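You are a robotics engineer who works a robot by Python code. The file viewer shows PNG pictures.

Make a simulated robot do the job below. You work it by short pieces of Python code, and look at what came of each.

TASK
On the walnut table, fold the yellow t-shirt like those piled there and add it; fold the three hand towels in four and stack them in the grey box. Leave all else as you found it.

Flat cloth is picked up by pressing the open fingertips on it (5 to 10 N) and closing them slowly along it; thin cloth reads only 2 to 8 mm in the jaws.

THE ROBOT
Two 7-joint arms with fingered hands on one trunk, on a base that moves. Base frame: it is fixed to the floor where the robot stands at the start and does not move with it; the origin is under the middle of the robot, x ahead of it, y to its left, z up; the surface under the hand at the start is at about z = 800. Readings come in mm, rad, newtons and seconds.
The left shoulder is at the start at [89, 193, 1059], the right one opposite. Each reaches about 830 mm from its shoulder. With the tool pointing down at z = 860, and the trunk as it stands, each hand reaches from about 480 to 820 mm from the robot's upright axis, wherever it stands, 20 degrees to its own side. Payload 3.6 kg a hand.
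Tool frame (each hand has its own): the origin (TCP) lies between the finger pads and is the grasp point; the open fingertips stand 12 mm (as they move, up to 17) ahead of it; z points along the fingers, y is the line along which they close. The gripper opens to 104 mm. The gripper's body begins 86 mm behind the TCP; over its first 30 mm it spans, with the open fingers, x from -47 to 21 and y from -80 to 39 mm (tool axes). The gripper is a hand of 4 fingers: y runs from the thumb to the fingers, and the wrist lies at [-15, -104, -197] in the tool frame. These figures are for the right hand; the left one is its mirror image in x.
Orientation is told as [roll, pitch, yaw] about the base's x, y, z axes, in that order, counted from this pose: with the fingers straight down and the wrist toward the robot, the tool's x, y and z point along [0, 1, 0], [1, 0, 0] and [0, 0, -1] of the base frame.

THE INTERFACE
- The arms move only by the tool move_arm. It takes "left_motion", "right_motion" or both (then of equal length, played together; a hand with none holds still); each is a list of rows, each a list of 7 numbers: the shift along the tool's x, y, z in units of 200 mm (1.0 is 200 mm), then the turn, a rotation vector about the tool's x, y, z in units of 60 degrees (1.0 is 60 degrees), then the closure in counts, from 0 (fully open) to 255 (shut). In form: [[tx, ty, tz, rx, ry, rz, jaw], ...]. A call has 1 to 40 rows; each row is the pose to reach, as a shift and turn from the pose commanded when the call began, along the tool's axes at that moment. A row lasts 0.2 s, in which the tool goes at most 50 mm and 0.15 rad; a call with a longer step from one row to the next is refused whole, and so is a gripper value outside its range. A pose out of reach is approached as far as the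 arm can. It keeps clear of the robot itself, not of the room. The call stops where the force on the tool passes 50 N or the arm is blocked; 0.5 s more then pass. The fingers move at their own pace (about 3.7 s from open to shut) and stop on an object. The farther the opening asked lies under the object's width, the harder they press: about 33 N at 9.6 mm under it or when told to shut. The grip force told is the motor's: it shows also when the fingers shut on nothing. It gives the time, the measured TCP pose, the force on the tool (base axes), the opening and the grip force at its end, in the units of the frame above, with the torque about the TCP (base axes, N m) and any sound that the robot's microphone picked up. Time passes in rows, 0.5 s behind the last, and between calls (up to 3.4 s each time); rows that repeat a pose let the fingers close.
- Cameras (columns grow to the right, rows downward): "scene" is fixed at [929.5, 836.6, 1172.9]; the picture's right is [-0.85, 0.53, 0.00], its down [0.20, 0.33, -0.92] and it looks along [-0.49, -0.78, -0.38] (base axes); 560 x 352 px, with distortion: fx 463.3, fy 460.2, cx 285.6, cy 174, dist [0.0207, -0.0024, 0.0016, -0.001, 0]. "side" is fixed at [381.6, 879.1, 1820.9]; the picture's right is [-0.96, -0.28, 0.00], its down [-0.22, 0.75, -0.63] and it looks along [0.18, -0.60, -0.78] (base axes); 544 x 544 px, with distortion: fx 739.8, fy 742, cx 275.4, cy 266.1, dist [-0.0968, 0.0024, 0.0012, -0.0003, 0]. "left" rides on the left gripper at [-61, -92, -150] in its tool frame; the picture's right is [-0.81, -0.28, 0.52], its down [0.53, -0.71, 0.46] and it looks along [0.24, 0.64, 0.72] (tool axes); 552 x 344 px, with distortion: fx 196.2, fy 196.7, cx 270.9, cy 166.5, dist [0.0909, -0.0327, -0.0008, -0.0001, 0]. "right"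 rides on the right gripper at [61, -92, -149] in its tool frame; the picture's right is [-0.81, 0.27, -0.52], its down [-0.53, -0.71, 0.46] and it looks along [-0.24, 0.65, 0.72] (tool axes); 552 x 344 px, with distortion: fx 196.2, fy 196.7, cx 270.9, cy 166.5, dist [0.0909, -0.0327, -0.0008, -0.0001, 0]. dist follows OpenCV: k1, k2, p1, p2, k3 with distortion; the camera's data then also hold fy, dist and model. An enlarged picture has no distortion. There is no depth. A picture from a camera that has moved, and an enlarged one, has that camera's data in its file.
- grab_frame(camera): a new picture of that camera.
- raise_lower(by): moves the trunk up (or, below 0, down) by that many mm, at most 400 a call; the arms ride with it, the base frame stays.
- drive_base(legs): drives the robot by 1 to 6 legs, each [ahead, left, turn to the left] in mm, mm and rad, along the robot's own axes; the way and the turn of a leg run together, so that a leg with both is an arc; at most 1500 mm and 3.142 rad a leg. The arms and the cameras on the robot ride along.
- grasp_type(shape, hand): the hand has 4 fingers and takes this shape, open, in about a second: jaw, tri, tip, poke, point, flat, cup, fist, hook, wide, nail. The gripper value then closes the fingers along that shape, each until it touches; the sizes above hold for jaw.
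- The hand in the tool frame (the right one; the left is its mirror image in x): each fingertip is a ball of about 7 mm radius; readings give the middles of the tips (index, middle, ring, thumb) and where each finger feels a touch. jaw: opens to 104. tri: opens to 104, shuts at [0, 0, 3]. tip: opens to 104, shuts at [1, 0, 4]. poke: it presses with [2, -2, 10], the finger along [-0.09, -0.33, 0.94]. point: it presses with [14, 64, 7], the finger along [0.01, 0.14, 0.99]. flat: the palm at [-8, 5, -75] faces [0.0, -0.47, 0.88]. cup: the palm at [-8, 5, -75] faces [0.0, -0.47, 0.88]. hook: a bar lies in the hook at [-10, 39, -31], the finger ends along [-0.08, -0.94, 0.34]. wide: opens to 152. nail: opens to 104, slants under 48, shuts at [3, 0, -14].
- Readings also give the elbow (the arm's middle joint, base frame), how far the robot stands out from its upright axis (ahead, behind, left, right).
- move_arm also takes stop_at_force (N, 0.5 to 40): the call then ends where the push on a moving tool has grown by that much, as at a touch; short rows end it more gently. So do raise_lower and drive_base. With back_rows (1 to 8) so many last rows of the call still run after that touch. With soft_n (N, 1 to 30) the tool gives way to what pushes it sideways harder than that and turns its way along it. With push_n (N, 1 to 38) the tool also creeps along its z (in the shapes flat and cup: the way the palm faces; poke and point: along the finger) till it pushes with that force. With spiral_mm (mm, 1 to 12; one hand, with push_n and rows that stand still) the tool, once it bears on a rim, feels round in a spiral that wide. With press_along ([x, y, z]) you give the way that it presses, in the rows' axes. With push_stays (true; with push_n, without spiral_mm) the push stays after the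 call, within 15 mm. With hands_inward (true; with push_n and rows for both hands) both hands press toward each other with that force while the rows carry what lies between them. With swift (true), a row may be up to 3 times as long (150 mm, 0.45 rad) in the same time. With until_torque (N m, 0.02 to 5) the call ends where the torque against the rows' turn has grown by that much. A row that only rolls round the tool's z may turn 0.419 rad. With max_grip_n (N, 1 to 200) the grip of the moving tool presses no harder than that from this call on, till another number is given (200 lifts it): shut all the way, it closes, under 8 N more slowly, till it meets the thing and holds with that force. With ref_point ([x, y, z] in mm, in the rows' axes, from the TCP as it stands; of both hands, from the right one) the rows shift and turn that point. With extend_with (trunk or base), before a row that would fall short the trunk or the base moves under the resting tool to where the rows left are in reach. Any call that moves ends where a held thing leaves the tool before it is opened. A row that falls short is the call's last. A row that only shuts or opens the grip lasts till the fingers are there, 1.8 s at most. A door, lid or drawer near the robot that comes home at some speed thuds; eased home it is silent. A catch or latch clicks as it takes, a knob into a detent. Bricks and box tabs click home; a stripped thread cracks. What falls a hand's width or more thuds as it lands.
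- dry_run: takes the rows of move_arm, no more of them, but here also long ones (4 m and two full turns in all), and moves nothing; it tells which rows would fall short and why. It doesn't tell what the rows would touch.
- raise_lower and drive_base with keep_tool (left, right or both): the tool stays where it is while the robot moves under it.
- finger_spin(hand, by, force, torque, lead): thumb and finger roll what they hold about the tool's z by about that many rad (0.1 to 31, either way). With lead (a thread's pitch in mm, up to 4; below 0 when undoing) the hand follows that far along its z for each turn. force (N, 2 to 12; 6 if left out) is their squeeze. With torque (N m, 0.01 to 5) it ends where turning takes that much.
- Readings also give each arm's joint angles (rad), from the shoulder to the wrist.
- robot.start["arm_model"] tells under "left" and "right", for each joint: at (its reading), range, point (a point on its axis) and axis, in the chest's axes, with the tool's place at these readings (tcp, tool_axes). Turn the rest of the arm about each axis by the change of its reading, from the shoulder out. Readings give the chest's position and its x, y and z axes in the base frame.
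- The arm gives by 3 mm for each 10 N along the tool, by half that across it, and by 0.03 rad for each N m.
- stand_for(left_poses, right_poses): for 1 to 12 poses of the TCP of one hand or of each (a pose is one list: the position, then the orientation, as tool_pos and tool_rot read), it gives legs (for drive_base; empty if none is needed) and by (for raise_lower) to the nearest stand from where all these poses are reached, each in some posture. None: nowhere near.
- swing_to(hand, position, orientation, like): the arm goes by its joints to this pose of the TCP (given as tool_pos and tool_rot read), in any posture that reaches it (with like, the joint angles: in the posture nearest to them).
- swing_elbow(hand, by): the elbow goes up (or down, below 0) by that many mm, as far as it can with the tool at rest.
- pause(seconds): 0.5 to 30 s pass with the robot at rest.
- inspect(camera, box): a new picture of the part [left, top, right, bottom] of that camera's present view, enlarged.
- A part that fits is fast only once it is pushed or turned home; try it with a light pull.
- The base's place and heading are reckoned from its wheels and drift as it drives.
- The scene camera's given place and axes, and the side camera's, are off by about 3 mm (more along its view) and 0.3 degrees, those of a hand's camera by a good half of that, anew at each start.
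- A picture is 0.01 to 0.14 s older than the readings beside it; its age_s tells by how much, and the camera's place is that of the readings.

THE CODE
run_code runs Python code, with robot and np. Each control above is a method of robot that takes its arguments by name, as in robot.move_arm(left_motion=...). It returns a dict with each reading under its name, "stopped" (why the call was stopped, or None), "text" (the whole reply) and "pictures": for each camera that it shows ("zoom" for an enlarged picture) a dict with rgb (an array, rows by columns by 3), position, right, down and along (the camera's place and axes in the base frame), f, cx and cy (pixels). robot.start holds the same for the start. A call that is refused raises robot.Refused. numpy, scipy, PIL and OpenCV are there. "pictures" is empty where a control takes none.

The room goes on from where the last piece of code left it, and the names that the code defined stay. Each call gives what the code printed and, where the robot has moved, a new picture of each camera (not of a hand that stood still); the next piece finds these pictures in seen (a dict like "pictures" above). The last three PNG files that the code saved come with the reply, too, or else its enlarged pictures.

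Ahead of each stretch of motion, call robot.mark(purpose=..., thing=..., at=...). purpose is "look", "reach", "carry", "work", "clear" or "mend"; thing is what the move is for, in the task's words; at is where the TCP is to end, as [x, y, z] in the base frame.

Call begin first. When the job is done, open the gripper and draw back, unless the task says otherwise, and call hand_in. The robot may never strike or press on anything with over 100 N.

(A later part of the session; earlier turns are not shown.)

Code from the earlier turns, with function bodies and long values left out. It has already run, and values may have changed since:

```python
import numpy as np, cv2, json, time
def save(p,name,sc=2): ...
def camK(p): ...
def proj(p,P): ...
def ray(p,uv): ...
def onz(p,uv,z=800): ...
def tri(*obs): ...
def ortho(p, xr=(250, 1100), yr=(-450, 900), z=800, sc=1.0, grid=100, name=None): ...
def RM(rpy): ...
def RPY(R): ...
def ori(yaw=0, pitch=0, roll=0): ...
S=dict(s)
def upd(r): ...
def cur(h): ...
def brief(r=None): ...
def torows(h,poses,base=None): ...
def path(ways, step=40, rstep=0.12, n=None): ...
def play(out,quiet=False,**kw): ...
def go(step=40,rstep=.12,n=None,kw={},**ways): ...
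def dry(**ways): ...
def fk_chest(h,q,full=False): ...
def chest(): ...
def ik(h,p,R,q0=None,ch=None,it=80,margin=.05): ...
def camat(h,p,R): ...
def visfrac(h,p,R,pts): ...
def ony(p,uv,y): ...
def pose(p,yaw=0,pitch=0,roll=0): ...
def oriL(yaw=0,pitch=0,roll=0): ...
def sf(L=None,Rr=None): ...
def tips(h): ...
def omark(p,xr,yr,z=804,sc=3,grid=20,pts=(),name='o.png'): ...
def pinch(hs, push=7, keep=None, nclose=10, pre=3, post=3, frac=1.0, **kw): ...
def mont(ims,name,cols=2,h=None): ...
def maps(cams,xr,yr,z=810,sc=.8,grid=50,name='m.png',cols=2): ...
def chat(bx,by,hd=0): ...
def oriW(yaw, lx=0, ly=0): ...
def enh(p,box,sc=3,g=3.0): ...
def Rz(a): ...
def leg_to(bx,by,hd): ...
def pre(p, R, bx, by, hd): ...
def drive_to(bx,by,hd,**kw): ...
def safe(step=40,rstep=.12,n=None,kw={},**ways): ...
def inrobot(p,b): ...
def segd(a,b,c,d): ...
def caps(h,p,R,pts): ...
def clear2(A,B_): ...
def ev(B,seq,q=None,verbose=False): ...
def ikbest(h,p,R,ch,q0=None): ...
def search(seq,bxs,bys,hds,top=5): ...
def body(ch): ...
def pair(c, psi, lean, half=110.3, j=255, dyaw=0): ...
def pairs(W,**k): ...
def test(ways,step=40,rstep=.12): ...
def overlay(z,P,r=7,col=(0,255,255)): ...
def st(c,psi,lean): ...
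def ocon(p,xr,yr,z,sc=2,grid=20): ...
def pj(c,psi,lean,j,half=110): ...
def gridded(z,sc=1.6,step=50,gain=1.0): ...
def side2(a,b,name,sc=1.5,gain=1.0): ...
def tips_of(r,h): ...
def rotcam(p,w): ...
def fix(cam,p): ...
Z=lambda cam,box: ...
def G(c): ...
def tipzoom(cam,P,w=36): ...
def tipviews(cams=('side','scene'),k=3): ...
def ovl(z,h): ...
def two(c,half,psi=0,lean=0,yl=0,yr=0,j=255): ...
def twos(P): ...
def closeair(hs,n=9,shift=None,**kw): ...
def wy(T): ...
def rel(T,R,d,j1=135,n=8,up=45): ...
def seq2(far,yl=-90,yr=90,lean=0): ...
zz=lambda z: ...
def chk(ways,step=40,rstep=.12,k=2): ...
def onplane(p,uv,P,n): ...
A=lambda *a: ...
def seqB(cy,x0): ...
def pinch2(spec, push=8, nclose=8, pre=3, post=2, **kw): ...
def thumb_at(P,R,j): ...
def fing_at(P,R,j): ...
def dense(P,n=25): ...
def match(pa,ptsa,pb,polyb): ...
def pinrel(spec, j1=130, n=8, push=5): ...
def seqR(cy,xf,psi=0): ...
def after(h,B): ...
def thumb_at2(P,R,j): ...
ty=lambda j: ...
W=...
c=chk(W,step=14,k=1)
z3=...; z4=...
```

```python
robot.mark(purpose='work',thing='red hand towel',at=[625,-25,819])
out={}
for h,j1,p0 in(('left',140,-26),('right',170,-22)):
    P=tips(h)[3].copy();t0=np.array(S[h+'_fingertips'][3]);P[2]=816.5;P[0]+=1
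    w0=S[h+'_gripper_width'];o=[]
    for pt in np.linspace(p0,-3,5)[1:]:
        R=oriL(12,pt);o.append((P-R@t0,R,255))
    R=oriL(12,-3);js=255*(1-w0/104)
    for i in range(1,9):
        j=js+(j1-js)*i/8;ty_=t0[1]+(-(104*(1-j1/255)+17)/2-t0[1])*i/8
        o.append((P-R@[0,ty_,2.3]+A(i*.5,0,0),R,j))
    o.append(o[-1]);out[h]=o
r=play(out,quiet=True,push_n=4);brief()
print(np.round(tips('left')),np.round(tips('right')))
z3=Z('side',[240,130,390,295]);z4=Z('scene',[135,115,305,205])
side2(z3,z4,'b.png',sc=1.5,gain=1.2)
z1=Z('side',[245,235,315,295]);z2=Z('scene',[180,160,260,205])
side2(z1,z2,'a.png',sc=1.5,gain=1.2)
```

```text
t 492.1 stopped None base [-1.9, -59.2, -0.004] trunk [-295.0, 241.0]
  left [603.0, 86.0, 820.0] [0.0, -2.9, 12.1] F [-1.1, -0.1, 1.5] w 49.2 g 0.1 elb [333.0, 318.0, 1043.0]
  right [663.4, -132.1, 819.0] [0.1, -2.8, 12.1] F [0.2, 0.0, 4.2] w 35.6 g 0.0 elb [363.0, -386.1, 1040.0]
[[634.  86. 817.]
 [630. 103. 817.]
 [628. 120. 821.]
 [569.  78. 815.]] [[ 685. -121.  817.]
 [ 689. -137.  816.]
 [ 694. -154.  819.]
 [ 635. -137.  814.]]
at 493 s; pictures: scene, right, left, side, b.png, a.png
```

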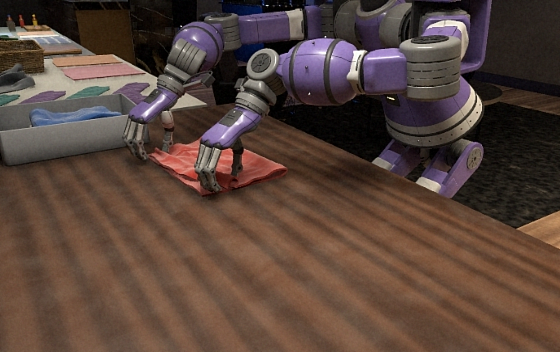

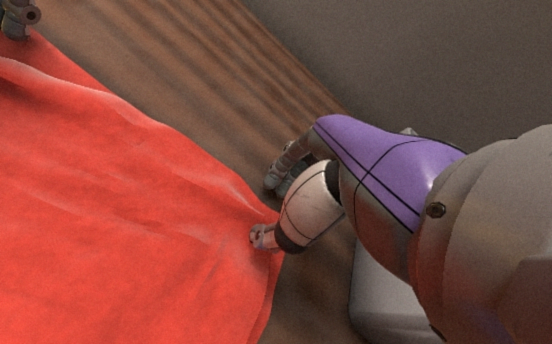

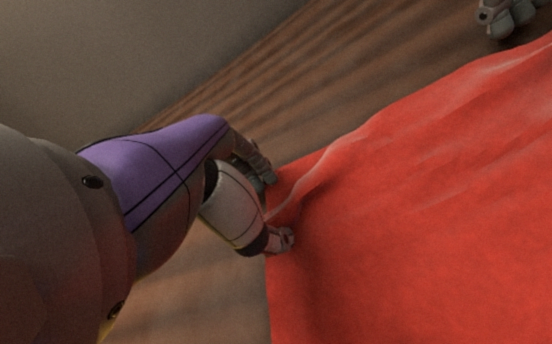

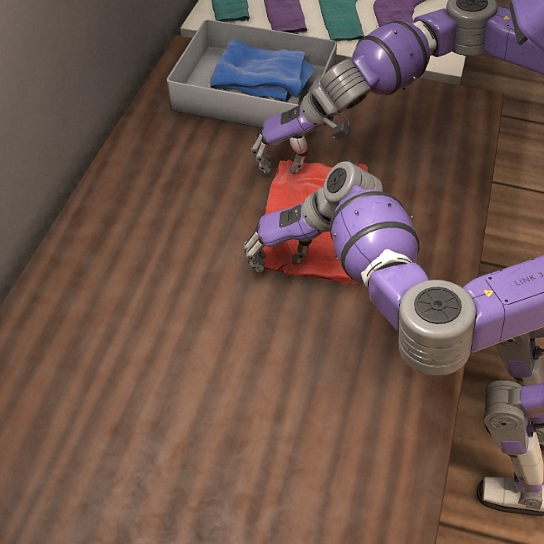

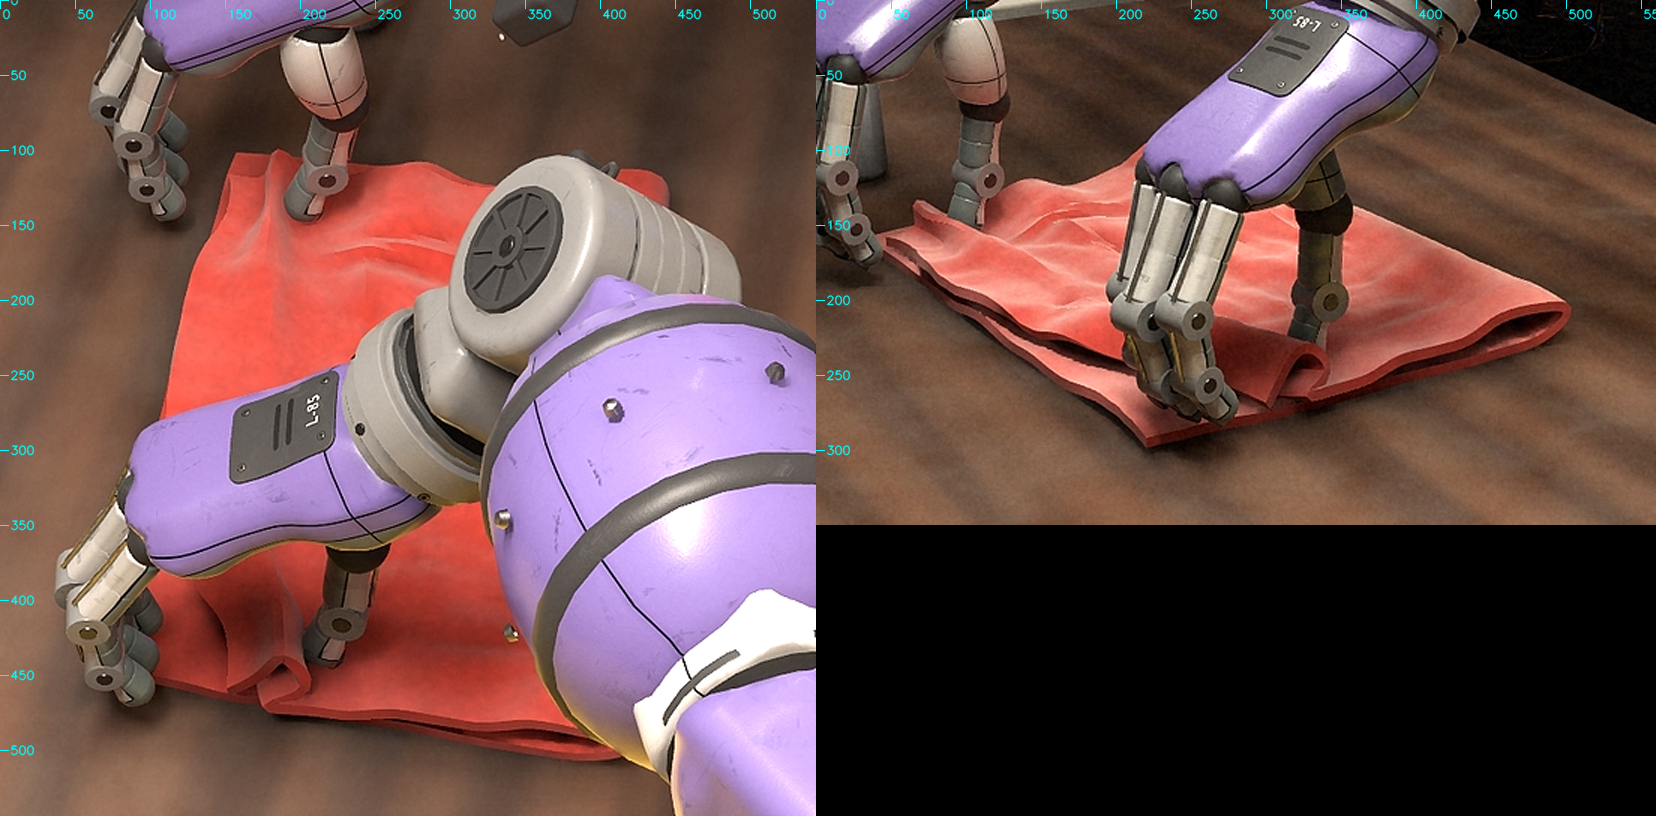

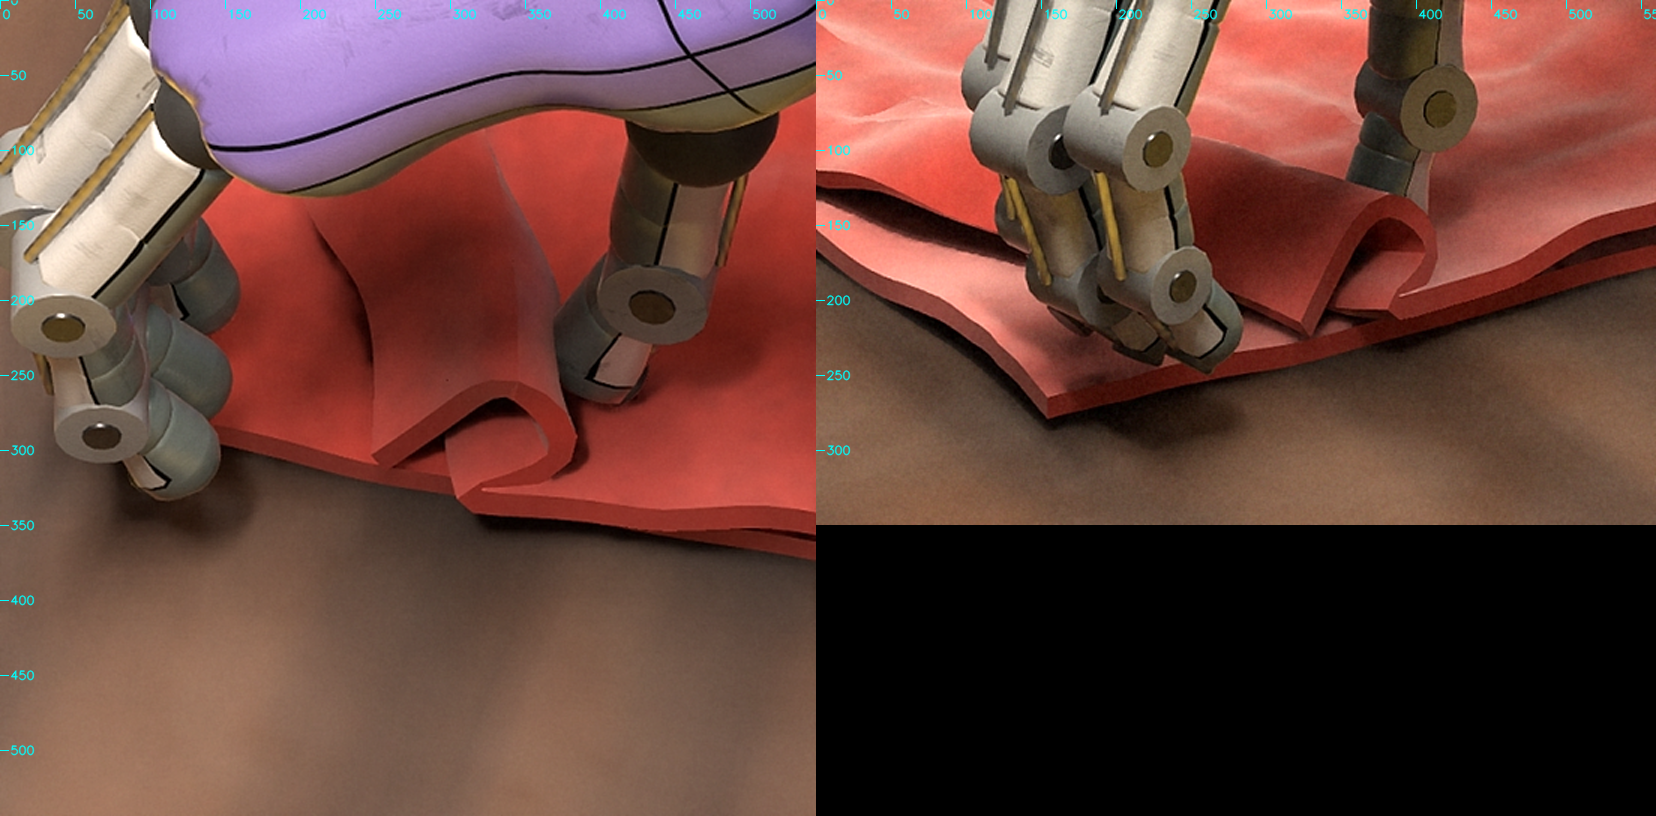

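```python
robot.mark(purpose='mend',thing='red hand towel corner',at=[582,81,818])
P=tips('left')[3].copy();P[2]=815.3
tyf=lambda j:-(104*(1-j/255)+17)/2
o=[]
for j,pt in[(142,-10),(152,-18),(166,-25),(180,-30),(194,-32),(208,-32),(222,-32),(228,-28),(228,-20),(228,-12),(228,-5)]:
    R=oriL(12,pt);o.append((P-R@[0,tyf(j),2.3],R,j))
r=play({'left':o},quiet=True)
R=oriL(12,-1);o=[(P-R@[0,tyf(228),2.3]-zz(1),R,228)]*4
r=play({'left':o},quiet=True,push_n=7);brief()
print(np.round(tips('left'),1));print([l for l in r['text'].split('\n') if 'touch' in l])
z1=Z('side',[245,235,315,295]);z2=Z('scene',[180,160,260,205])
side2(z1,z2,'a.png',sc=1.5,gain=1.2)
```

```text
t 496.6 stopped None base [-1.9, -59.2, -0.004] trunk [-295.0, 241.0]
  left [584.0, 81.5, 819.0] [-0.1, -1.1, 11.7] F [1.1, 1.5, 7.3] w 6.0 g 0.6 elb [329.0, 323.0, 1040.0]
  right [663.4, -132.0, 818.9] [0.1, -2.8, 12.1] F [0.7, 0.3, 3.0] w 33.8 g 0.1 elb [364.0, -386.0, 1039.0]
[[594.   78.4 814.6]
 [591.2  94.  815.4]
 [583.7 109.7 819.5]
 [572.   79.3 815.2]]
[]
at 497 s; pictures: scene, right, left, side, a.png
```

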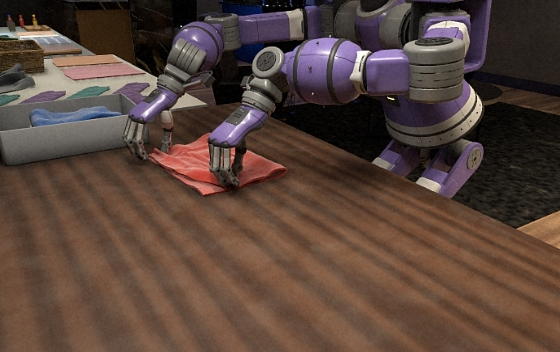

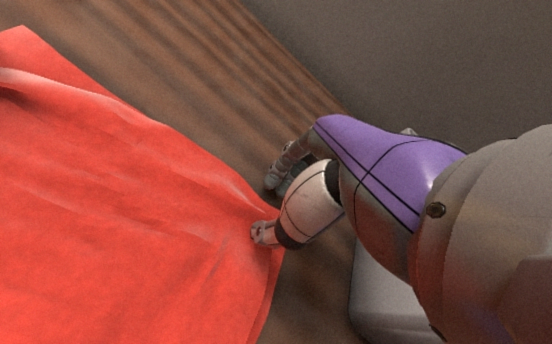

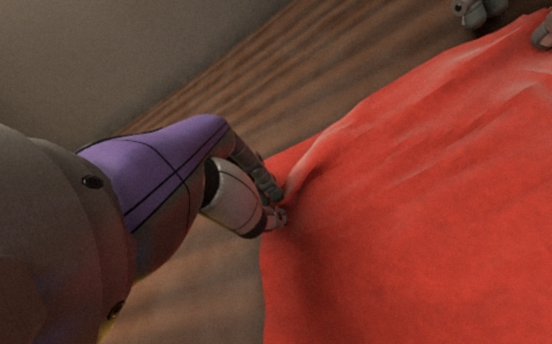

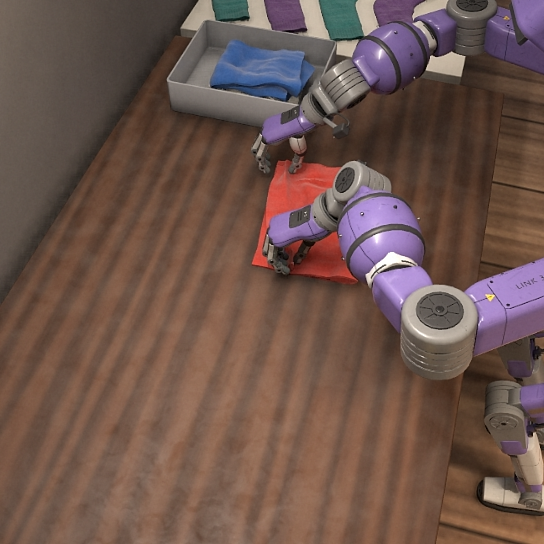

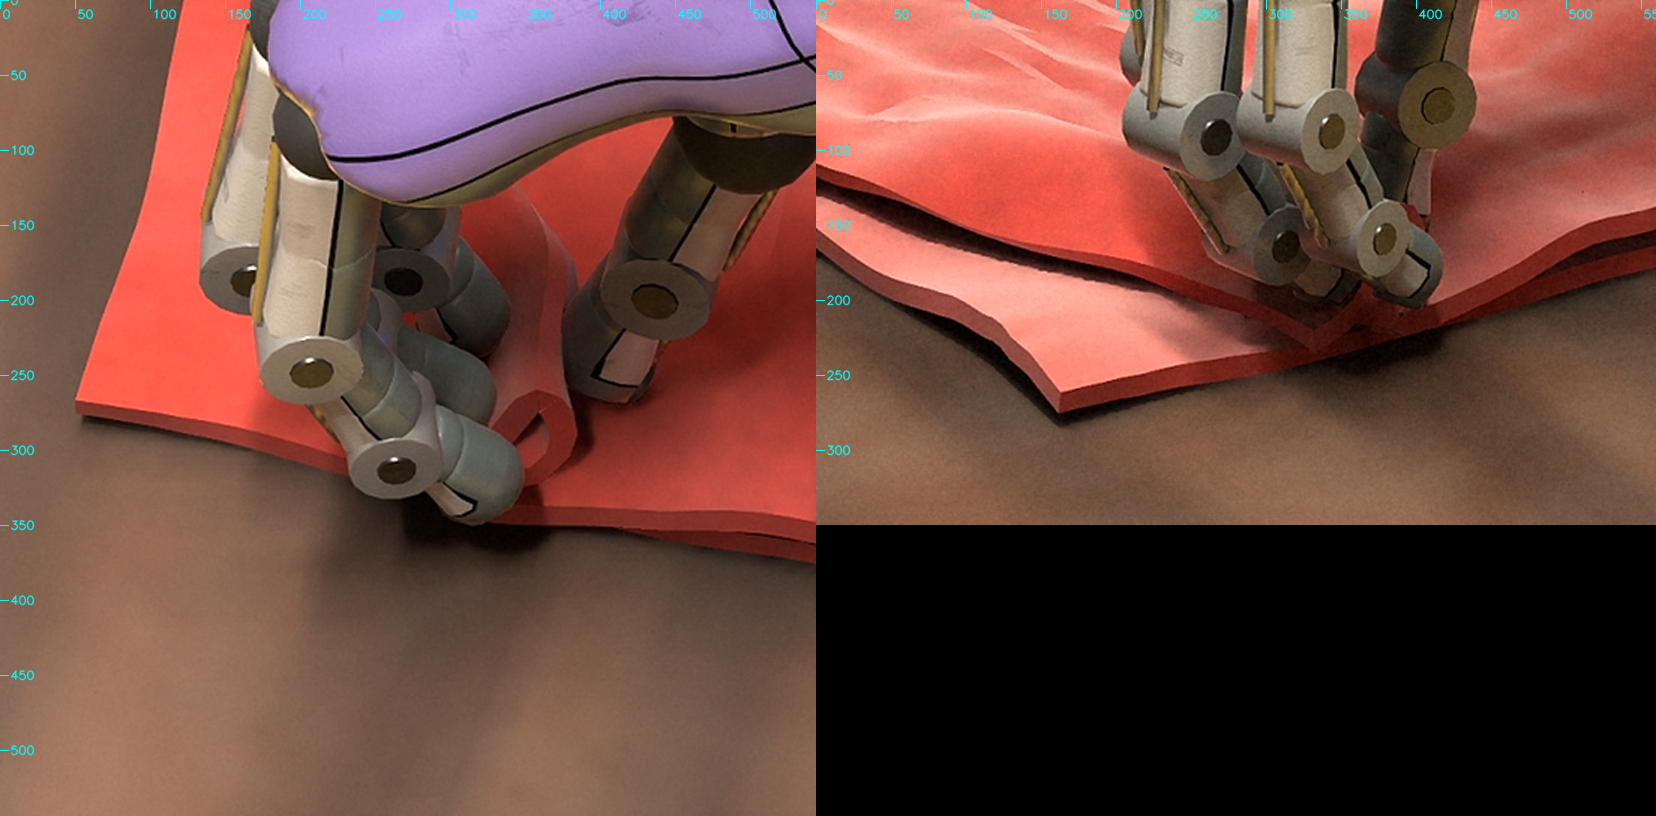

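```python
P=tips('left')[3].copy();z0=cur('left')[0][2]
R=oriL(12,-1);t0=np.array(S['left_fingertips'][3]);print(t0)
o=[]
for i in range(1,11):
    j=228+(135-228)*i/10;ty_=t0[1]+(-34-t0[1])*i/10
    p=P-R@[0,ty_,t0[2]];p[2]=z0-1;o.append((p,R,j))
o.append(o[-1])
r=play({'left':o},quiet=True,push_n=7);brief()
print(np.round(tips('left'),1))
z1=Z('side',[245,235,315,295]);z2=Z('scene',[180,160,260,205])
side2(z1,z2,'a.png',sc=1.5,gain=1.2)
```

```text
[  0.3 -12.3   3.6]
t 499.3 stopped None base [-2.0, -59.3, -0.004] trunk [-295.0, 241.0]
  left [603.2, 85.1, 815.4] [0.1, -0.2, 12.1] F [-2.8, -0.6, 7.4] w 44.4 g 6.6 elb [335.0, 315.0, 1038.0]
  right [663.1, -132.2, 819.0] [0.1, -2.9, 12.1] F [1.0, 0.4, 2.7] w 34.0 g 0.0 elb [363.0, -386.0, 1039.0]
[[628.9  85.  811.1]
 [629.9 102.  810.8]
 [623.4 117.6 815.7]
 [574.   78.8 812.6]]
at 500 s; pictures: scene, left, side, a.png
```

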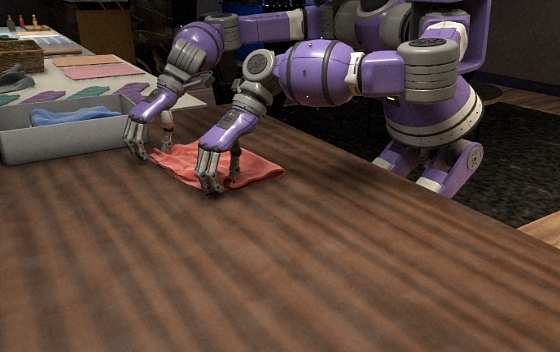

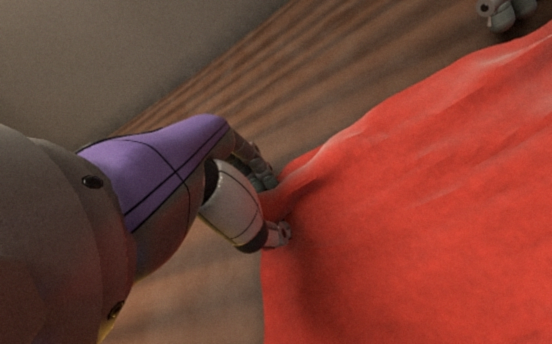

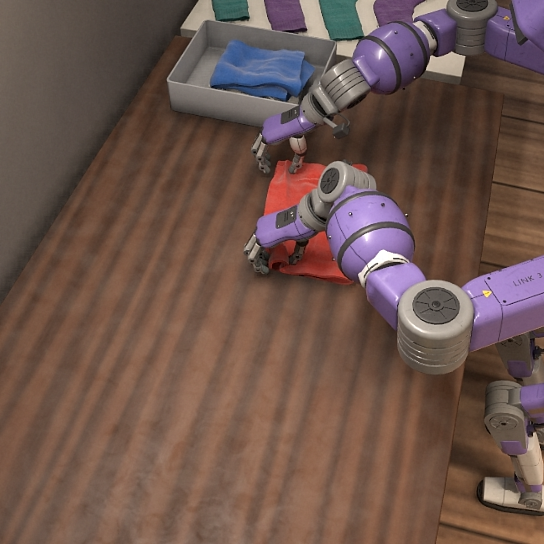

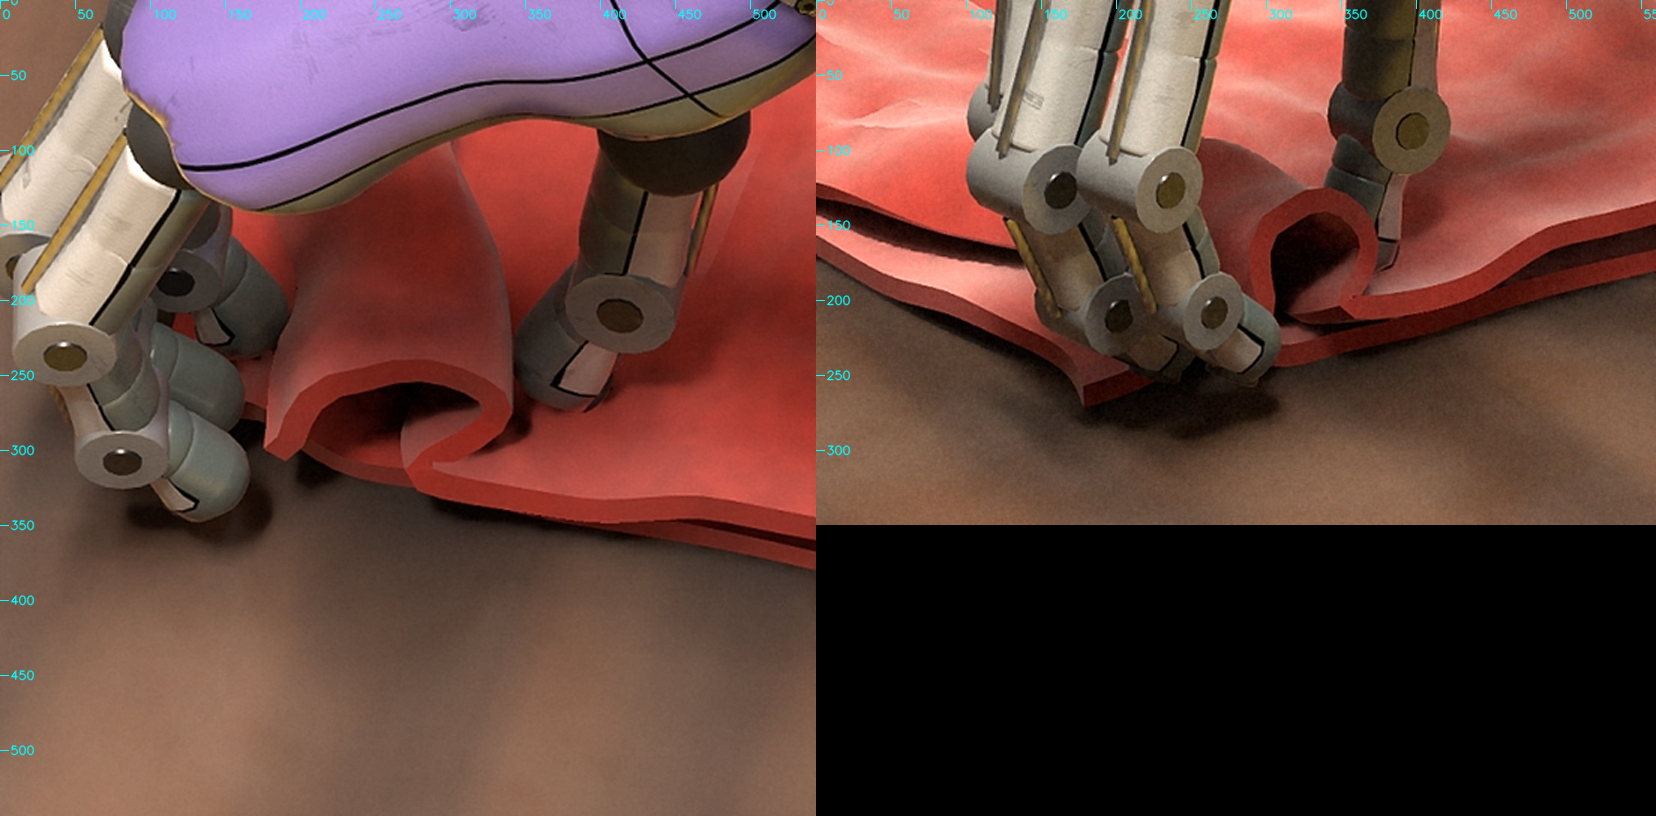

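```python
robot.mark(purpose='mend',thing='red hand towel corner',at=[637,98,880])
t0=A(0,-33,2.5)
ws=[]
for P,pt,j in[(A(574,80,817),-12,135),(A(575,84,821),-24,125),(A(586,89,824),-26,120),(A(598,92,833),-26,120),(A(607,93,850),-24,120),(A(607,93,868),-20,120)]:
    R=oriL(12,pt);ws.append((P-R@A(0,-(104*(1-j/255)+15)/2,2.5),R,j))
r=safe(step=8,rstep=.09,left=ws);brief()
z1=Z('side',[235,215,325,300]);z2=Z('scene',[170,140,280,210])
side2(z1,z2,'a.png',sc=1.5,gain=1.2)
```

```text
t 503.2 stopped None base [-1.9, -59.2, -0.004] trunk [-295.0, 241.0]
  left [637.9, 100.6, 879.2] [0.4, -20.5, 11.7] F [-0.4, -0.3, 0.0] w 54.7 g 0.1 elb [326.0, 329.0, 1051.0]
  right [663.6, -132.0, 818.7] [0.1, -2.8, 12.1] F [0.3, 0.0, 3.1] w 34.7 g 0.0 elb [364.0, -386.0, 1039.0]
at 503 s; pictures: scene, left, side, a.png
```

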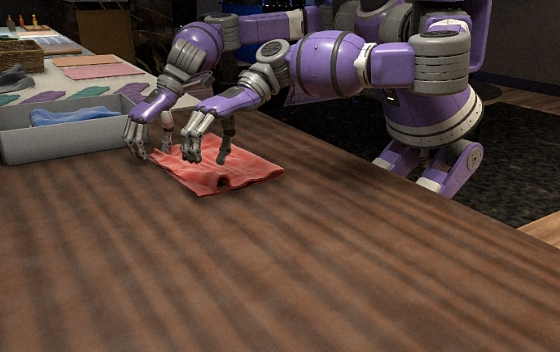

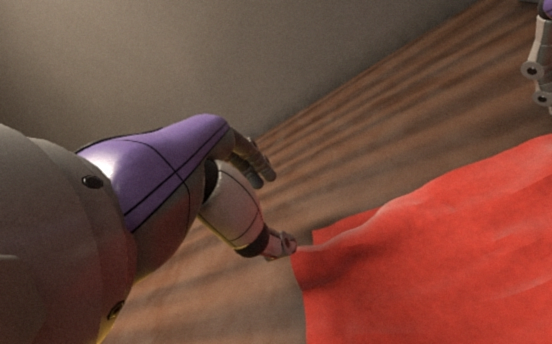

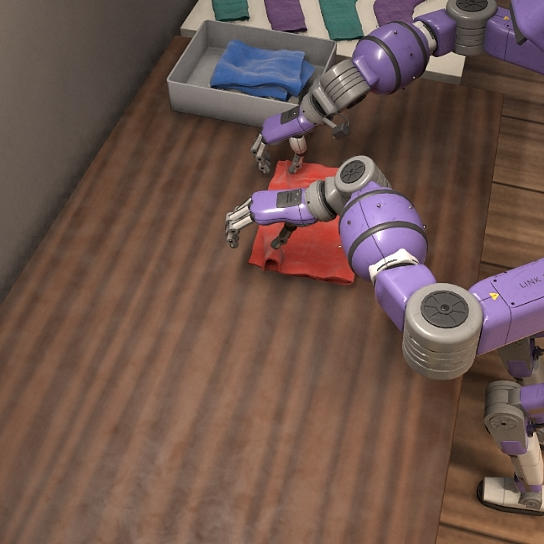

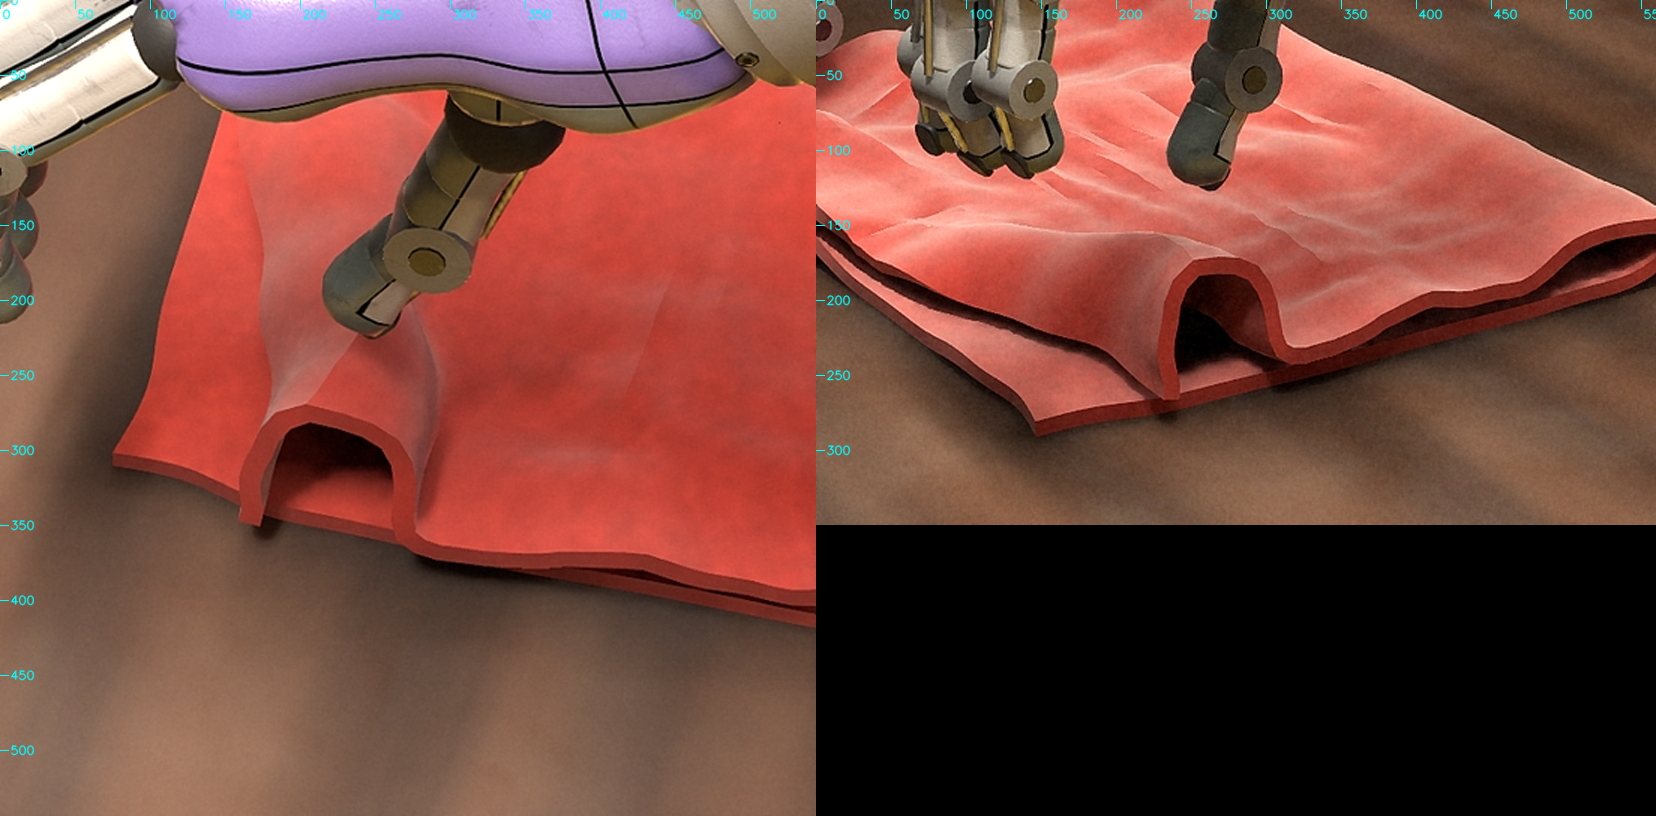

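```python
pts=[]
for nm,a,b in[('corner low',(76,303),(147,282)),('tip',(166,348),(236,264)),('f1',(167,320),(234,235)),('f2',(183,284),(245,186)),('top',(206,276),(258,177)),('r2',(255,292),(287,180)),('r1',(268,315),(300,200)),('valley',(275,365),(314,237)),('v2',(345,376),(365,222))]:
    X,e=tri((z1,a),(z2,b));print(nm,np.round(X),np.round(e[0],1));pts.append(X)
pts=np.array(pts[1:]);print(np.cumsum(np.linalg.norm(np.diff(pts,axis=0),axis=1)))
z3=Z('side',[235,130,390,295]);z4=Z('scene',[135,115,305,205])
side2(z3,z4,'b.png',sc=1.5,gain=1.2)
maps([z3,z4],(420,740),(-230,150),z=810,sc=1.8)
q={h:np.array(S[h+'_joint angles']) for h in('left','right')}
s,s2=seqR(-35,680,5)
print(ev((-2,-59,0),s2,q=q,verbose=True))
```

```text
corner low [661. 104. 805.] 1.6
tip [630. 115. 809.] 1.2
f1 [630. 114. 820.] 1.4
f2 [624. 115. 839.] 1.4
top [618. 112. 840.] 1.9
r2 [605. 109. 835.] 1.4
r1 [601. 109. 826.] 1.8
valley [597. 115. 812.] 1.1
v2 [576. 115. 813.] 1.6
[11.45340944 30.86600341 37.87789463 52.67467435 62.29240283 78.02376044
 99.14835613]
left [ 649. -158.  815.] 5 [ 2.06 -0.25 -1.21  0.19  1.68 -1.25 -1.15] [ 375.   31. 1041.] 142
right [ 536. -168.  815.] 0 [ 1.97  0.78 -1.46  1.47  2.08 -1.14 -1.13] [ 321. -448. 1020.] 287
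  arms 19
left [638. -39. 915.] 0 [ 2.11  0.22 -1.17  0.83  1.71 -1.46 -0.9 ] [ 391.  177. 1058.] 217
right [526. -49. 915.] 0 [ 2.18  0.54 -1.46  1.5   2.06 -1.13 -0.78] [ 364. -387. 1069.] 228
  arms 19
left [629.  66. 830.] 0 [ 1.93  0.47 -1.16  0.98  1.72 -1.4  -1.06] [ 364.  253. 1008.] 255
right [516.  56. 830.] 0 [ 2.06  0.28 -1.56  1.38  1.92 -0.93 -0.71] [ 388. -308. 1032.] 226
  arms 19
left [627.  86. 890.] 0 [ 2.03  0.51 -1.13  0.99  1.76 -1.51 -1.03] [ 364.  264. 1037.] 259
right [515.  76. 890.] 0 [ 2.16  0.23 -1.52  1.36  1.96 -1.   -0.64] [ 392. -292. 1064.] 195
  arms 19
(7, 19, 942)
at 503 s; pictures: b.png, m.png
```

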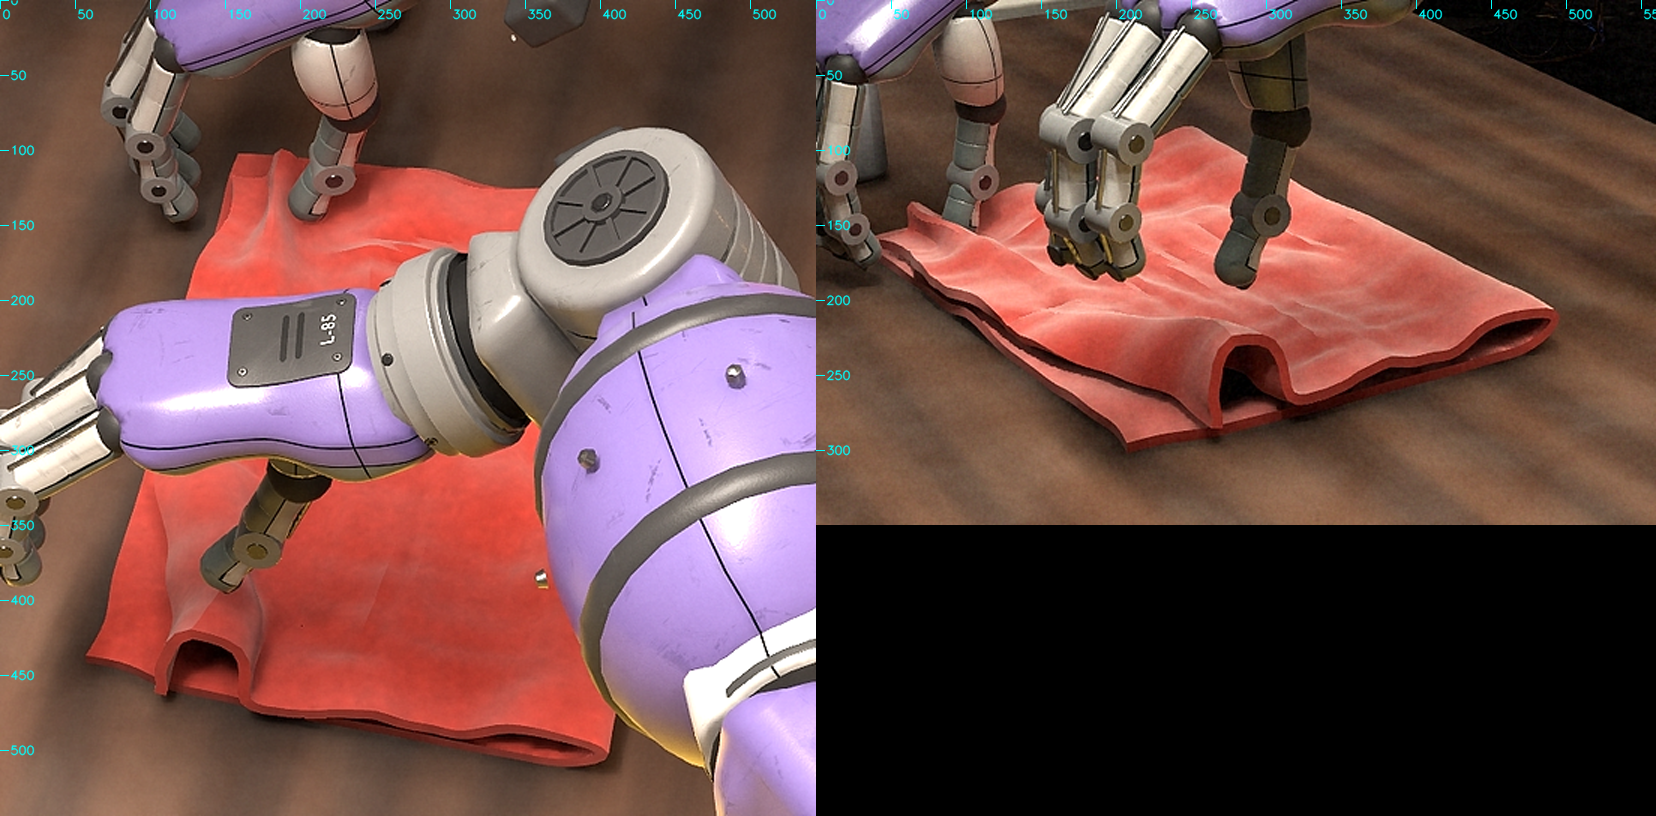

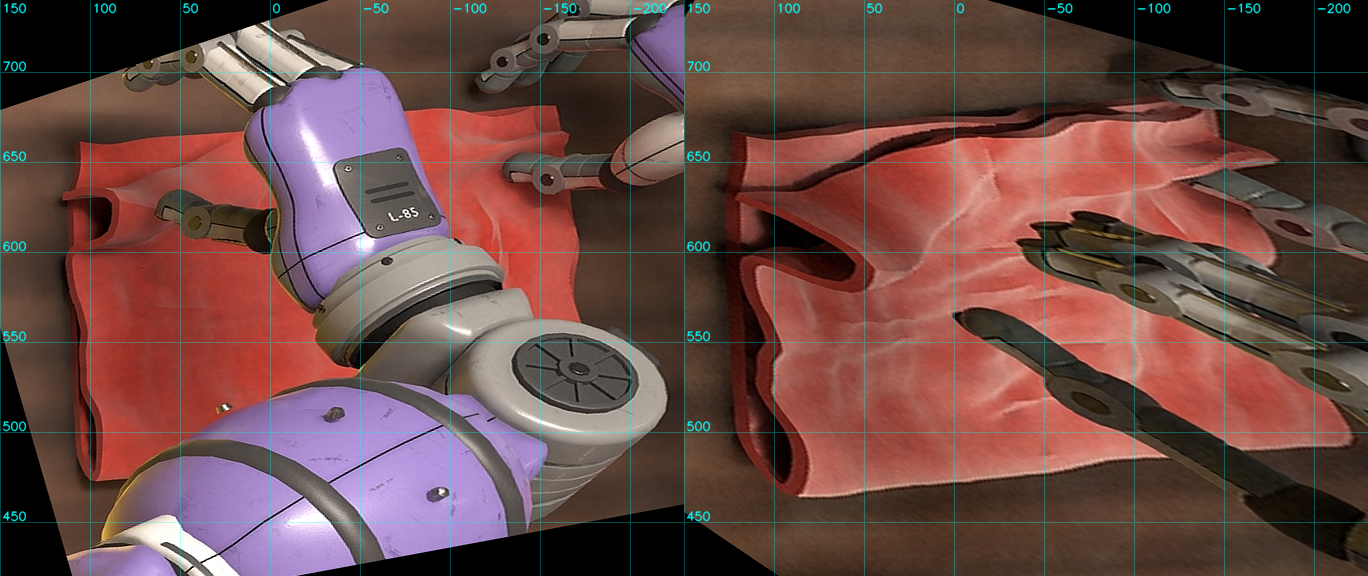

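```python
off=A(-5,-3,0)
j=150;th=A(0,-(104*(1-j/255)+15)/2,2.5)
def TH(P,R): return (np.array(P,float)+off-R@th,R,j)
Rs_=oriL(-80,-33)
WS=[TH(A(612,122,868),oriL(-45,-28)),TH(A(612,132,838),Rs_),TH(A(613,120,824),Rs_),TH(A(615,106,818),Rs_),TH(A(645,107,818),Rs_),TH(A(682,110,819),Rs_),TH(A(690,110,850),oriL(-82,-25))]
print(chk({'left':WS},step=12,k=1))
s,s2=seqR(-35,680,5)
print(search(s2,[-40,-10,20,40],[-80,-50,-20],[-15,-10,-5,0],top=8))
```

```text
(27, (12, 71, 884), 'left hand would fall short: row 23, 24, 25, 26, 27 (row 23: the arm is stretched; short by 6.0 mm and 0.0 rad; the last pose is in reach with the trunk moved by -50.0 mm; with extend_with the robot looks for a place from which the rows are in reach)\nleft fingertips at the last pose, as now bent (base frame): [[688.0, 48.0, 875.0], [705.0, 51.0, 875.0], [721.0, 55.0, 879.0], [685.0, 112.0, 847.0]]')
[((2, 19, 941), -40, -80, -10), ((0, 19, 942), -40, -50, -15), ((1, 19, 938), -10, -80, -15), ((0, 19, 938), -10, -80, -10), ((0, 19, 940), -10, -80, -5), ((0, 19, 939), -10, -50, -15), ((0, 19, 939), -10, -50, -10), ((1, 19, 942), -10, -50, -5)]
at 503 s; pictures: scene, side
```

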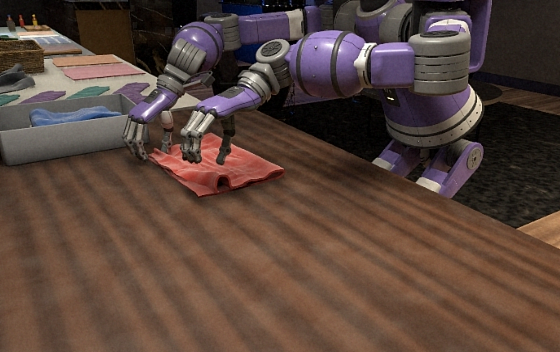

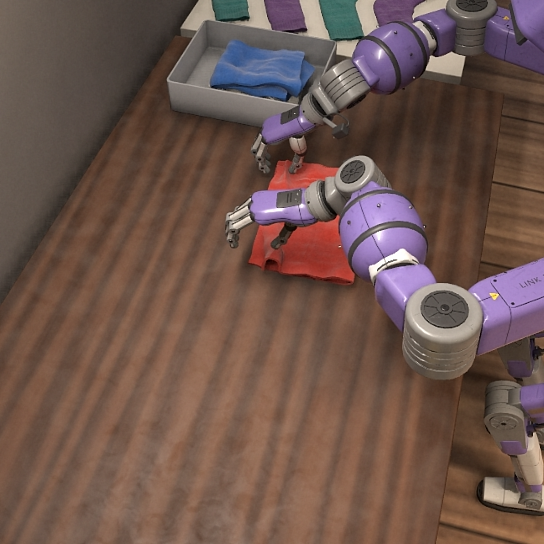

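```python
Rs_=oriL(-68,-33);Rs2=oriL(-60,-33)
WS=[TH(A(611,120,868),oriL(-35,-28)),TH(A(610,132,838),Rs_),TH(A(612,120,824),Rs_),TH(A(615,106,818),Rs_),TH(A(645,107,818),oriL(-65,-33)),TH(A(682,110,819),Rs2),TH(A(686,108,850),oriL(-60,-25))]
print(chk({'left':WS},step=12,k=1))
for w in WS: print(np.round(w[0]),np.round(w[0]+w[1]@A(15,-104,-197)),np.round(w[0]+w[1]@A(-61,-92,-150)))
```

```text
(26, (1, 71, 884), 'every row is in reach\nleft fingertips at the last pose, as now bent (base frame): [[706.0, 52.0, 875.0], [721.0, 60.0, 875.0], [734.0, 70.0, 879.0], [679.0, 110.0, 847.0]]')
[626. 103. 884.] [ 484.  221. 1009.] [467. 140. 973.]
[614. 108. 856.] [555. 294. 964.] [498. 232. 932.]
[616.  96. 842.] [557. 282. 950.] [500. 220. 918.]
[619.  82. 836.] [560. 268. 944.] [503. 206. 912.]
[650.  83. 836.] [581. 266. 944.] [527. 201. 912.]
[688.  87. 837.] [604. 263. 945.] [556. 194. 913.]
[694.  83. 864.] [618. 244. 999.] [567. 180. 962.]
at 503 s; pictures: scene, side
```

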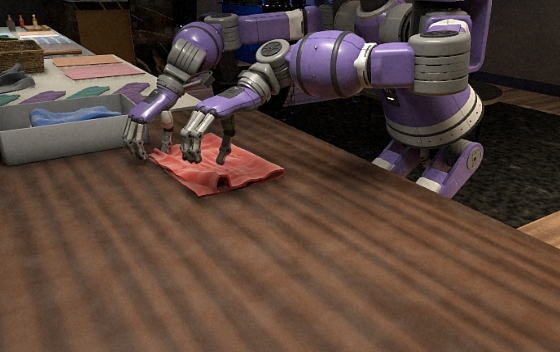

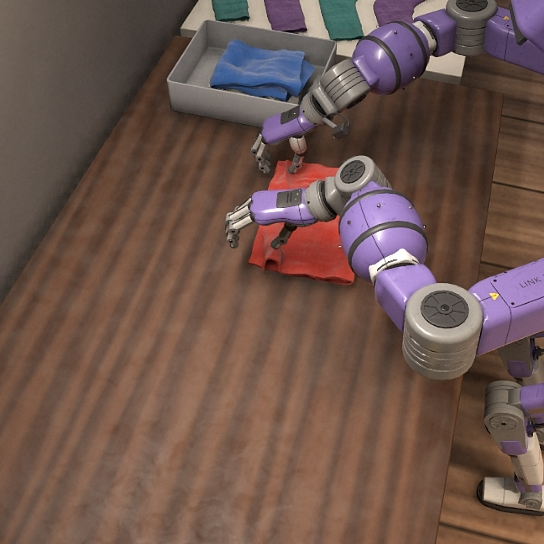

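```python
robot.mark(purpose='mend',thing='red hand towel corner',at=np.round(WS[3][0]).tolist())
r=safe(step=14,left=WS[:4]);brief()
print(np.round(tips('left')))
z1=Z('side',[235,215,325,300]);z2=Z('scene',[170,140,280,210])
side2(z1,z2,'a.png',sc=1.5,gain=1.2)
```

```text
t 506.9 stopped None base [-1.9, -59.2, -0.004] trunk [-295.0, 241.0]
  left [618.2, 81.2, 835.5] [0.0, -33.2, -67.8] F [0.3, -0.2, -0.1] w 43.0 g 0.0 elb [318.0, 337.0, 1088.0]
  right [663.3, -132.0, 818.2] [0.1, -2.7, 12.1] F [0.2, 0.1, 3.1] w 35.6 g 0.0 elb [363.0, -385.0, 1040.0]
[[623.  56. 848.]
 [637.  62. 848.]
 [653.  70. 851.]
 [610. 102. 817.]]
at 507 s; pictures: scene, left, side, a.png
```

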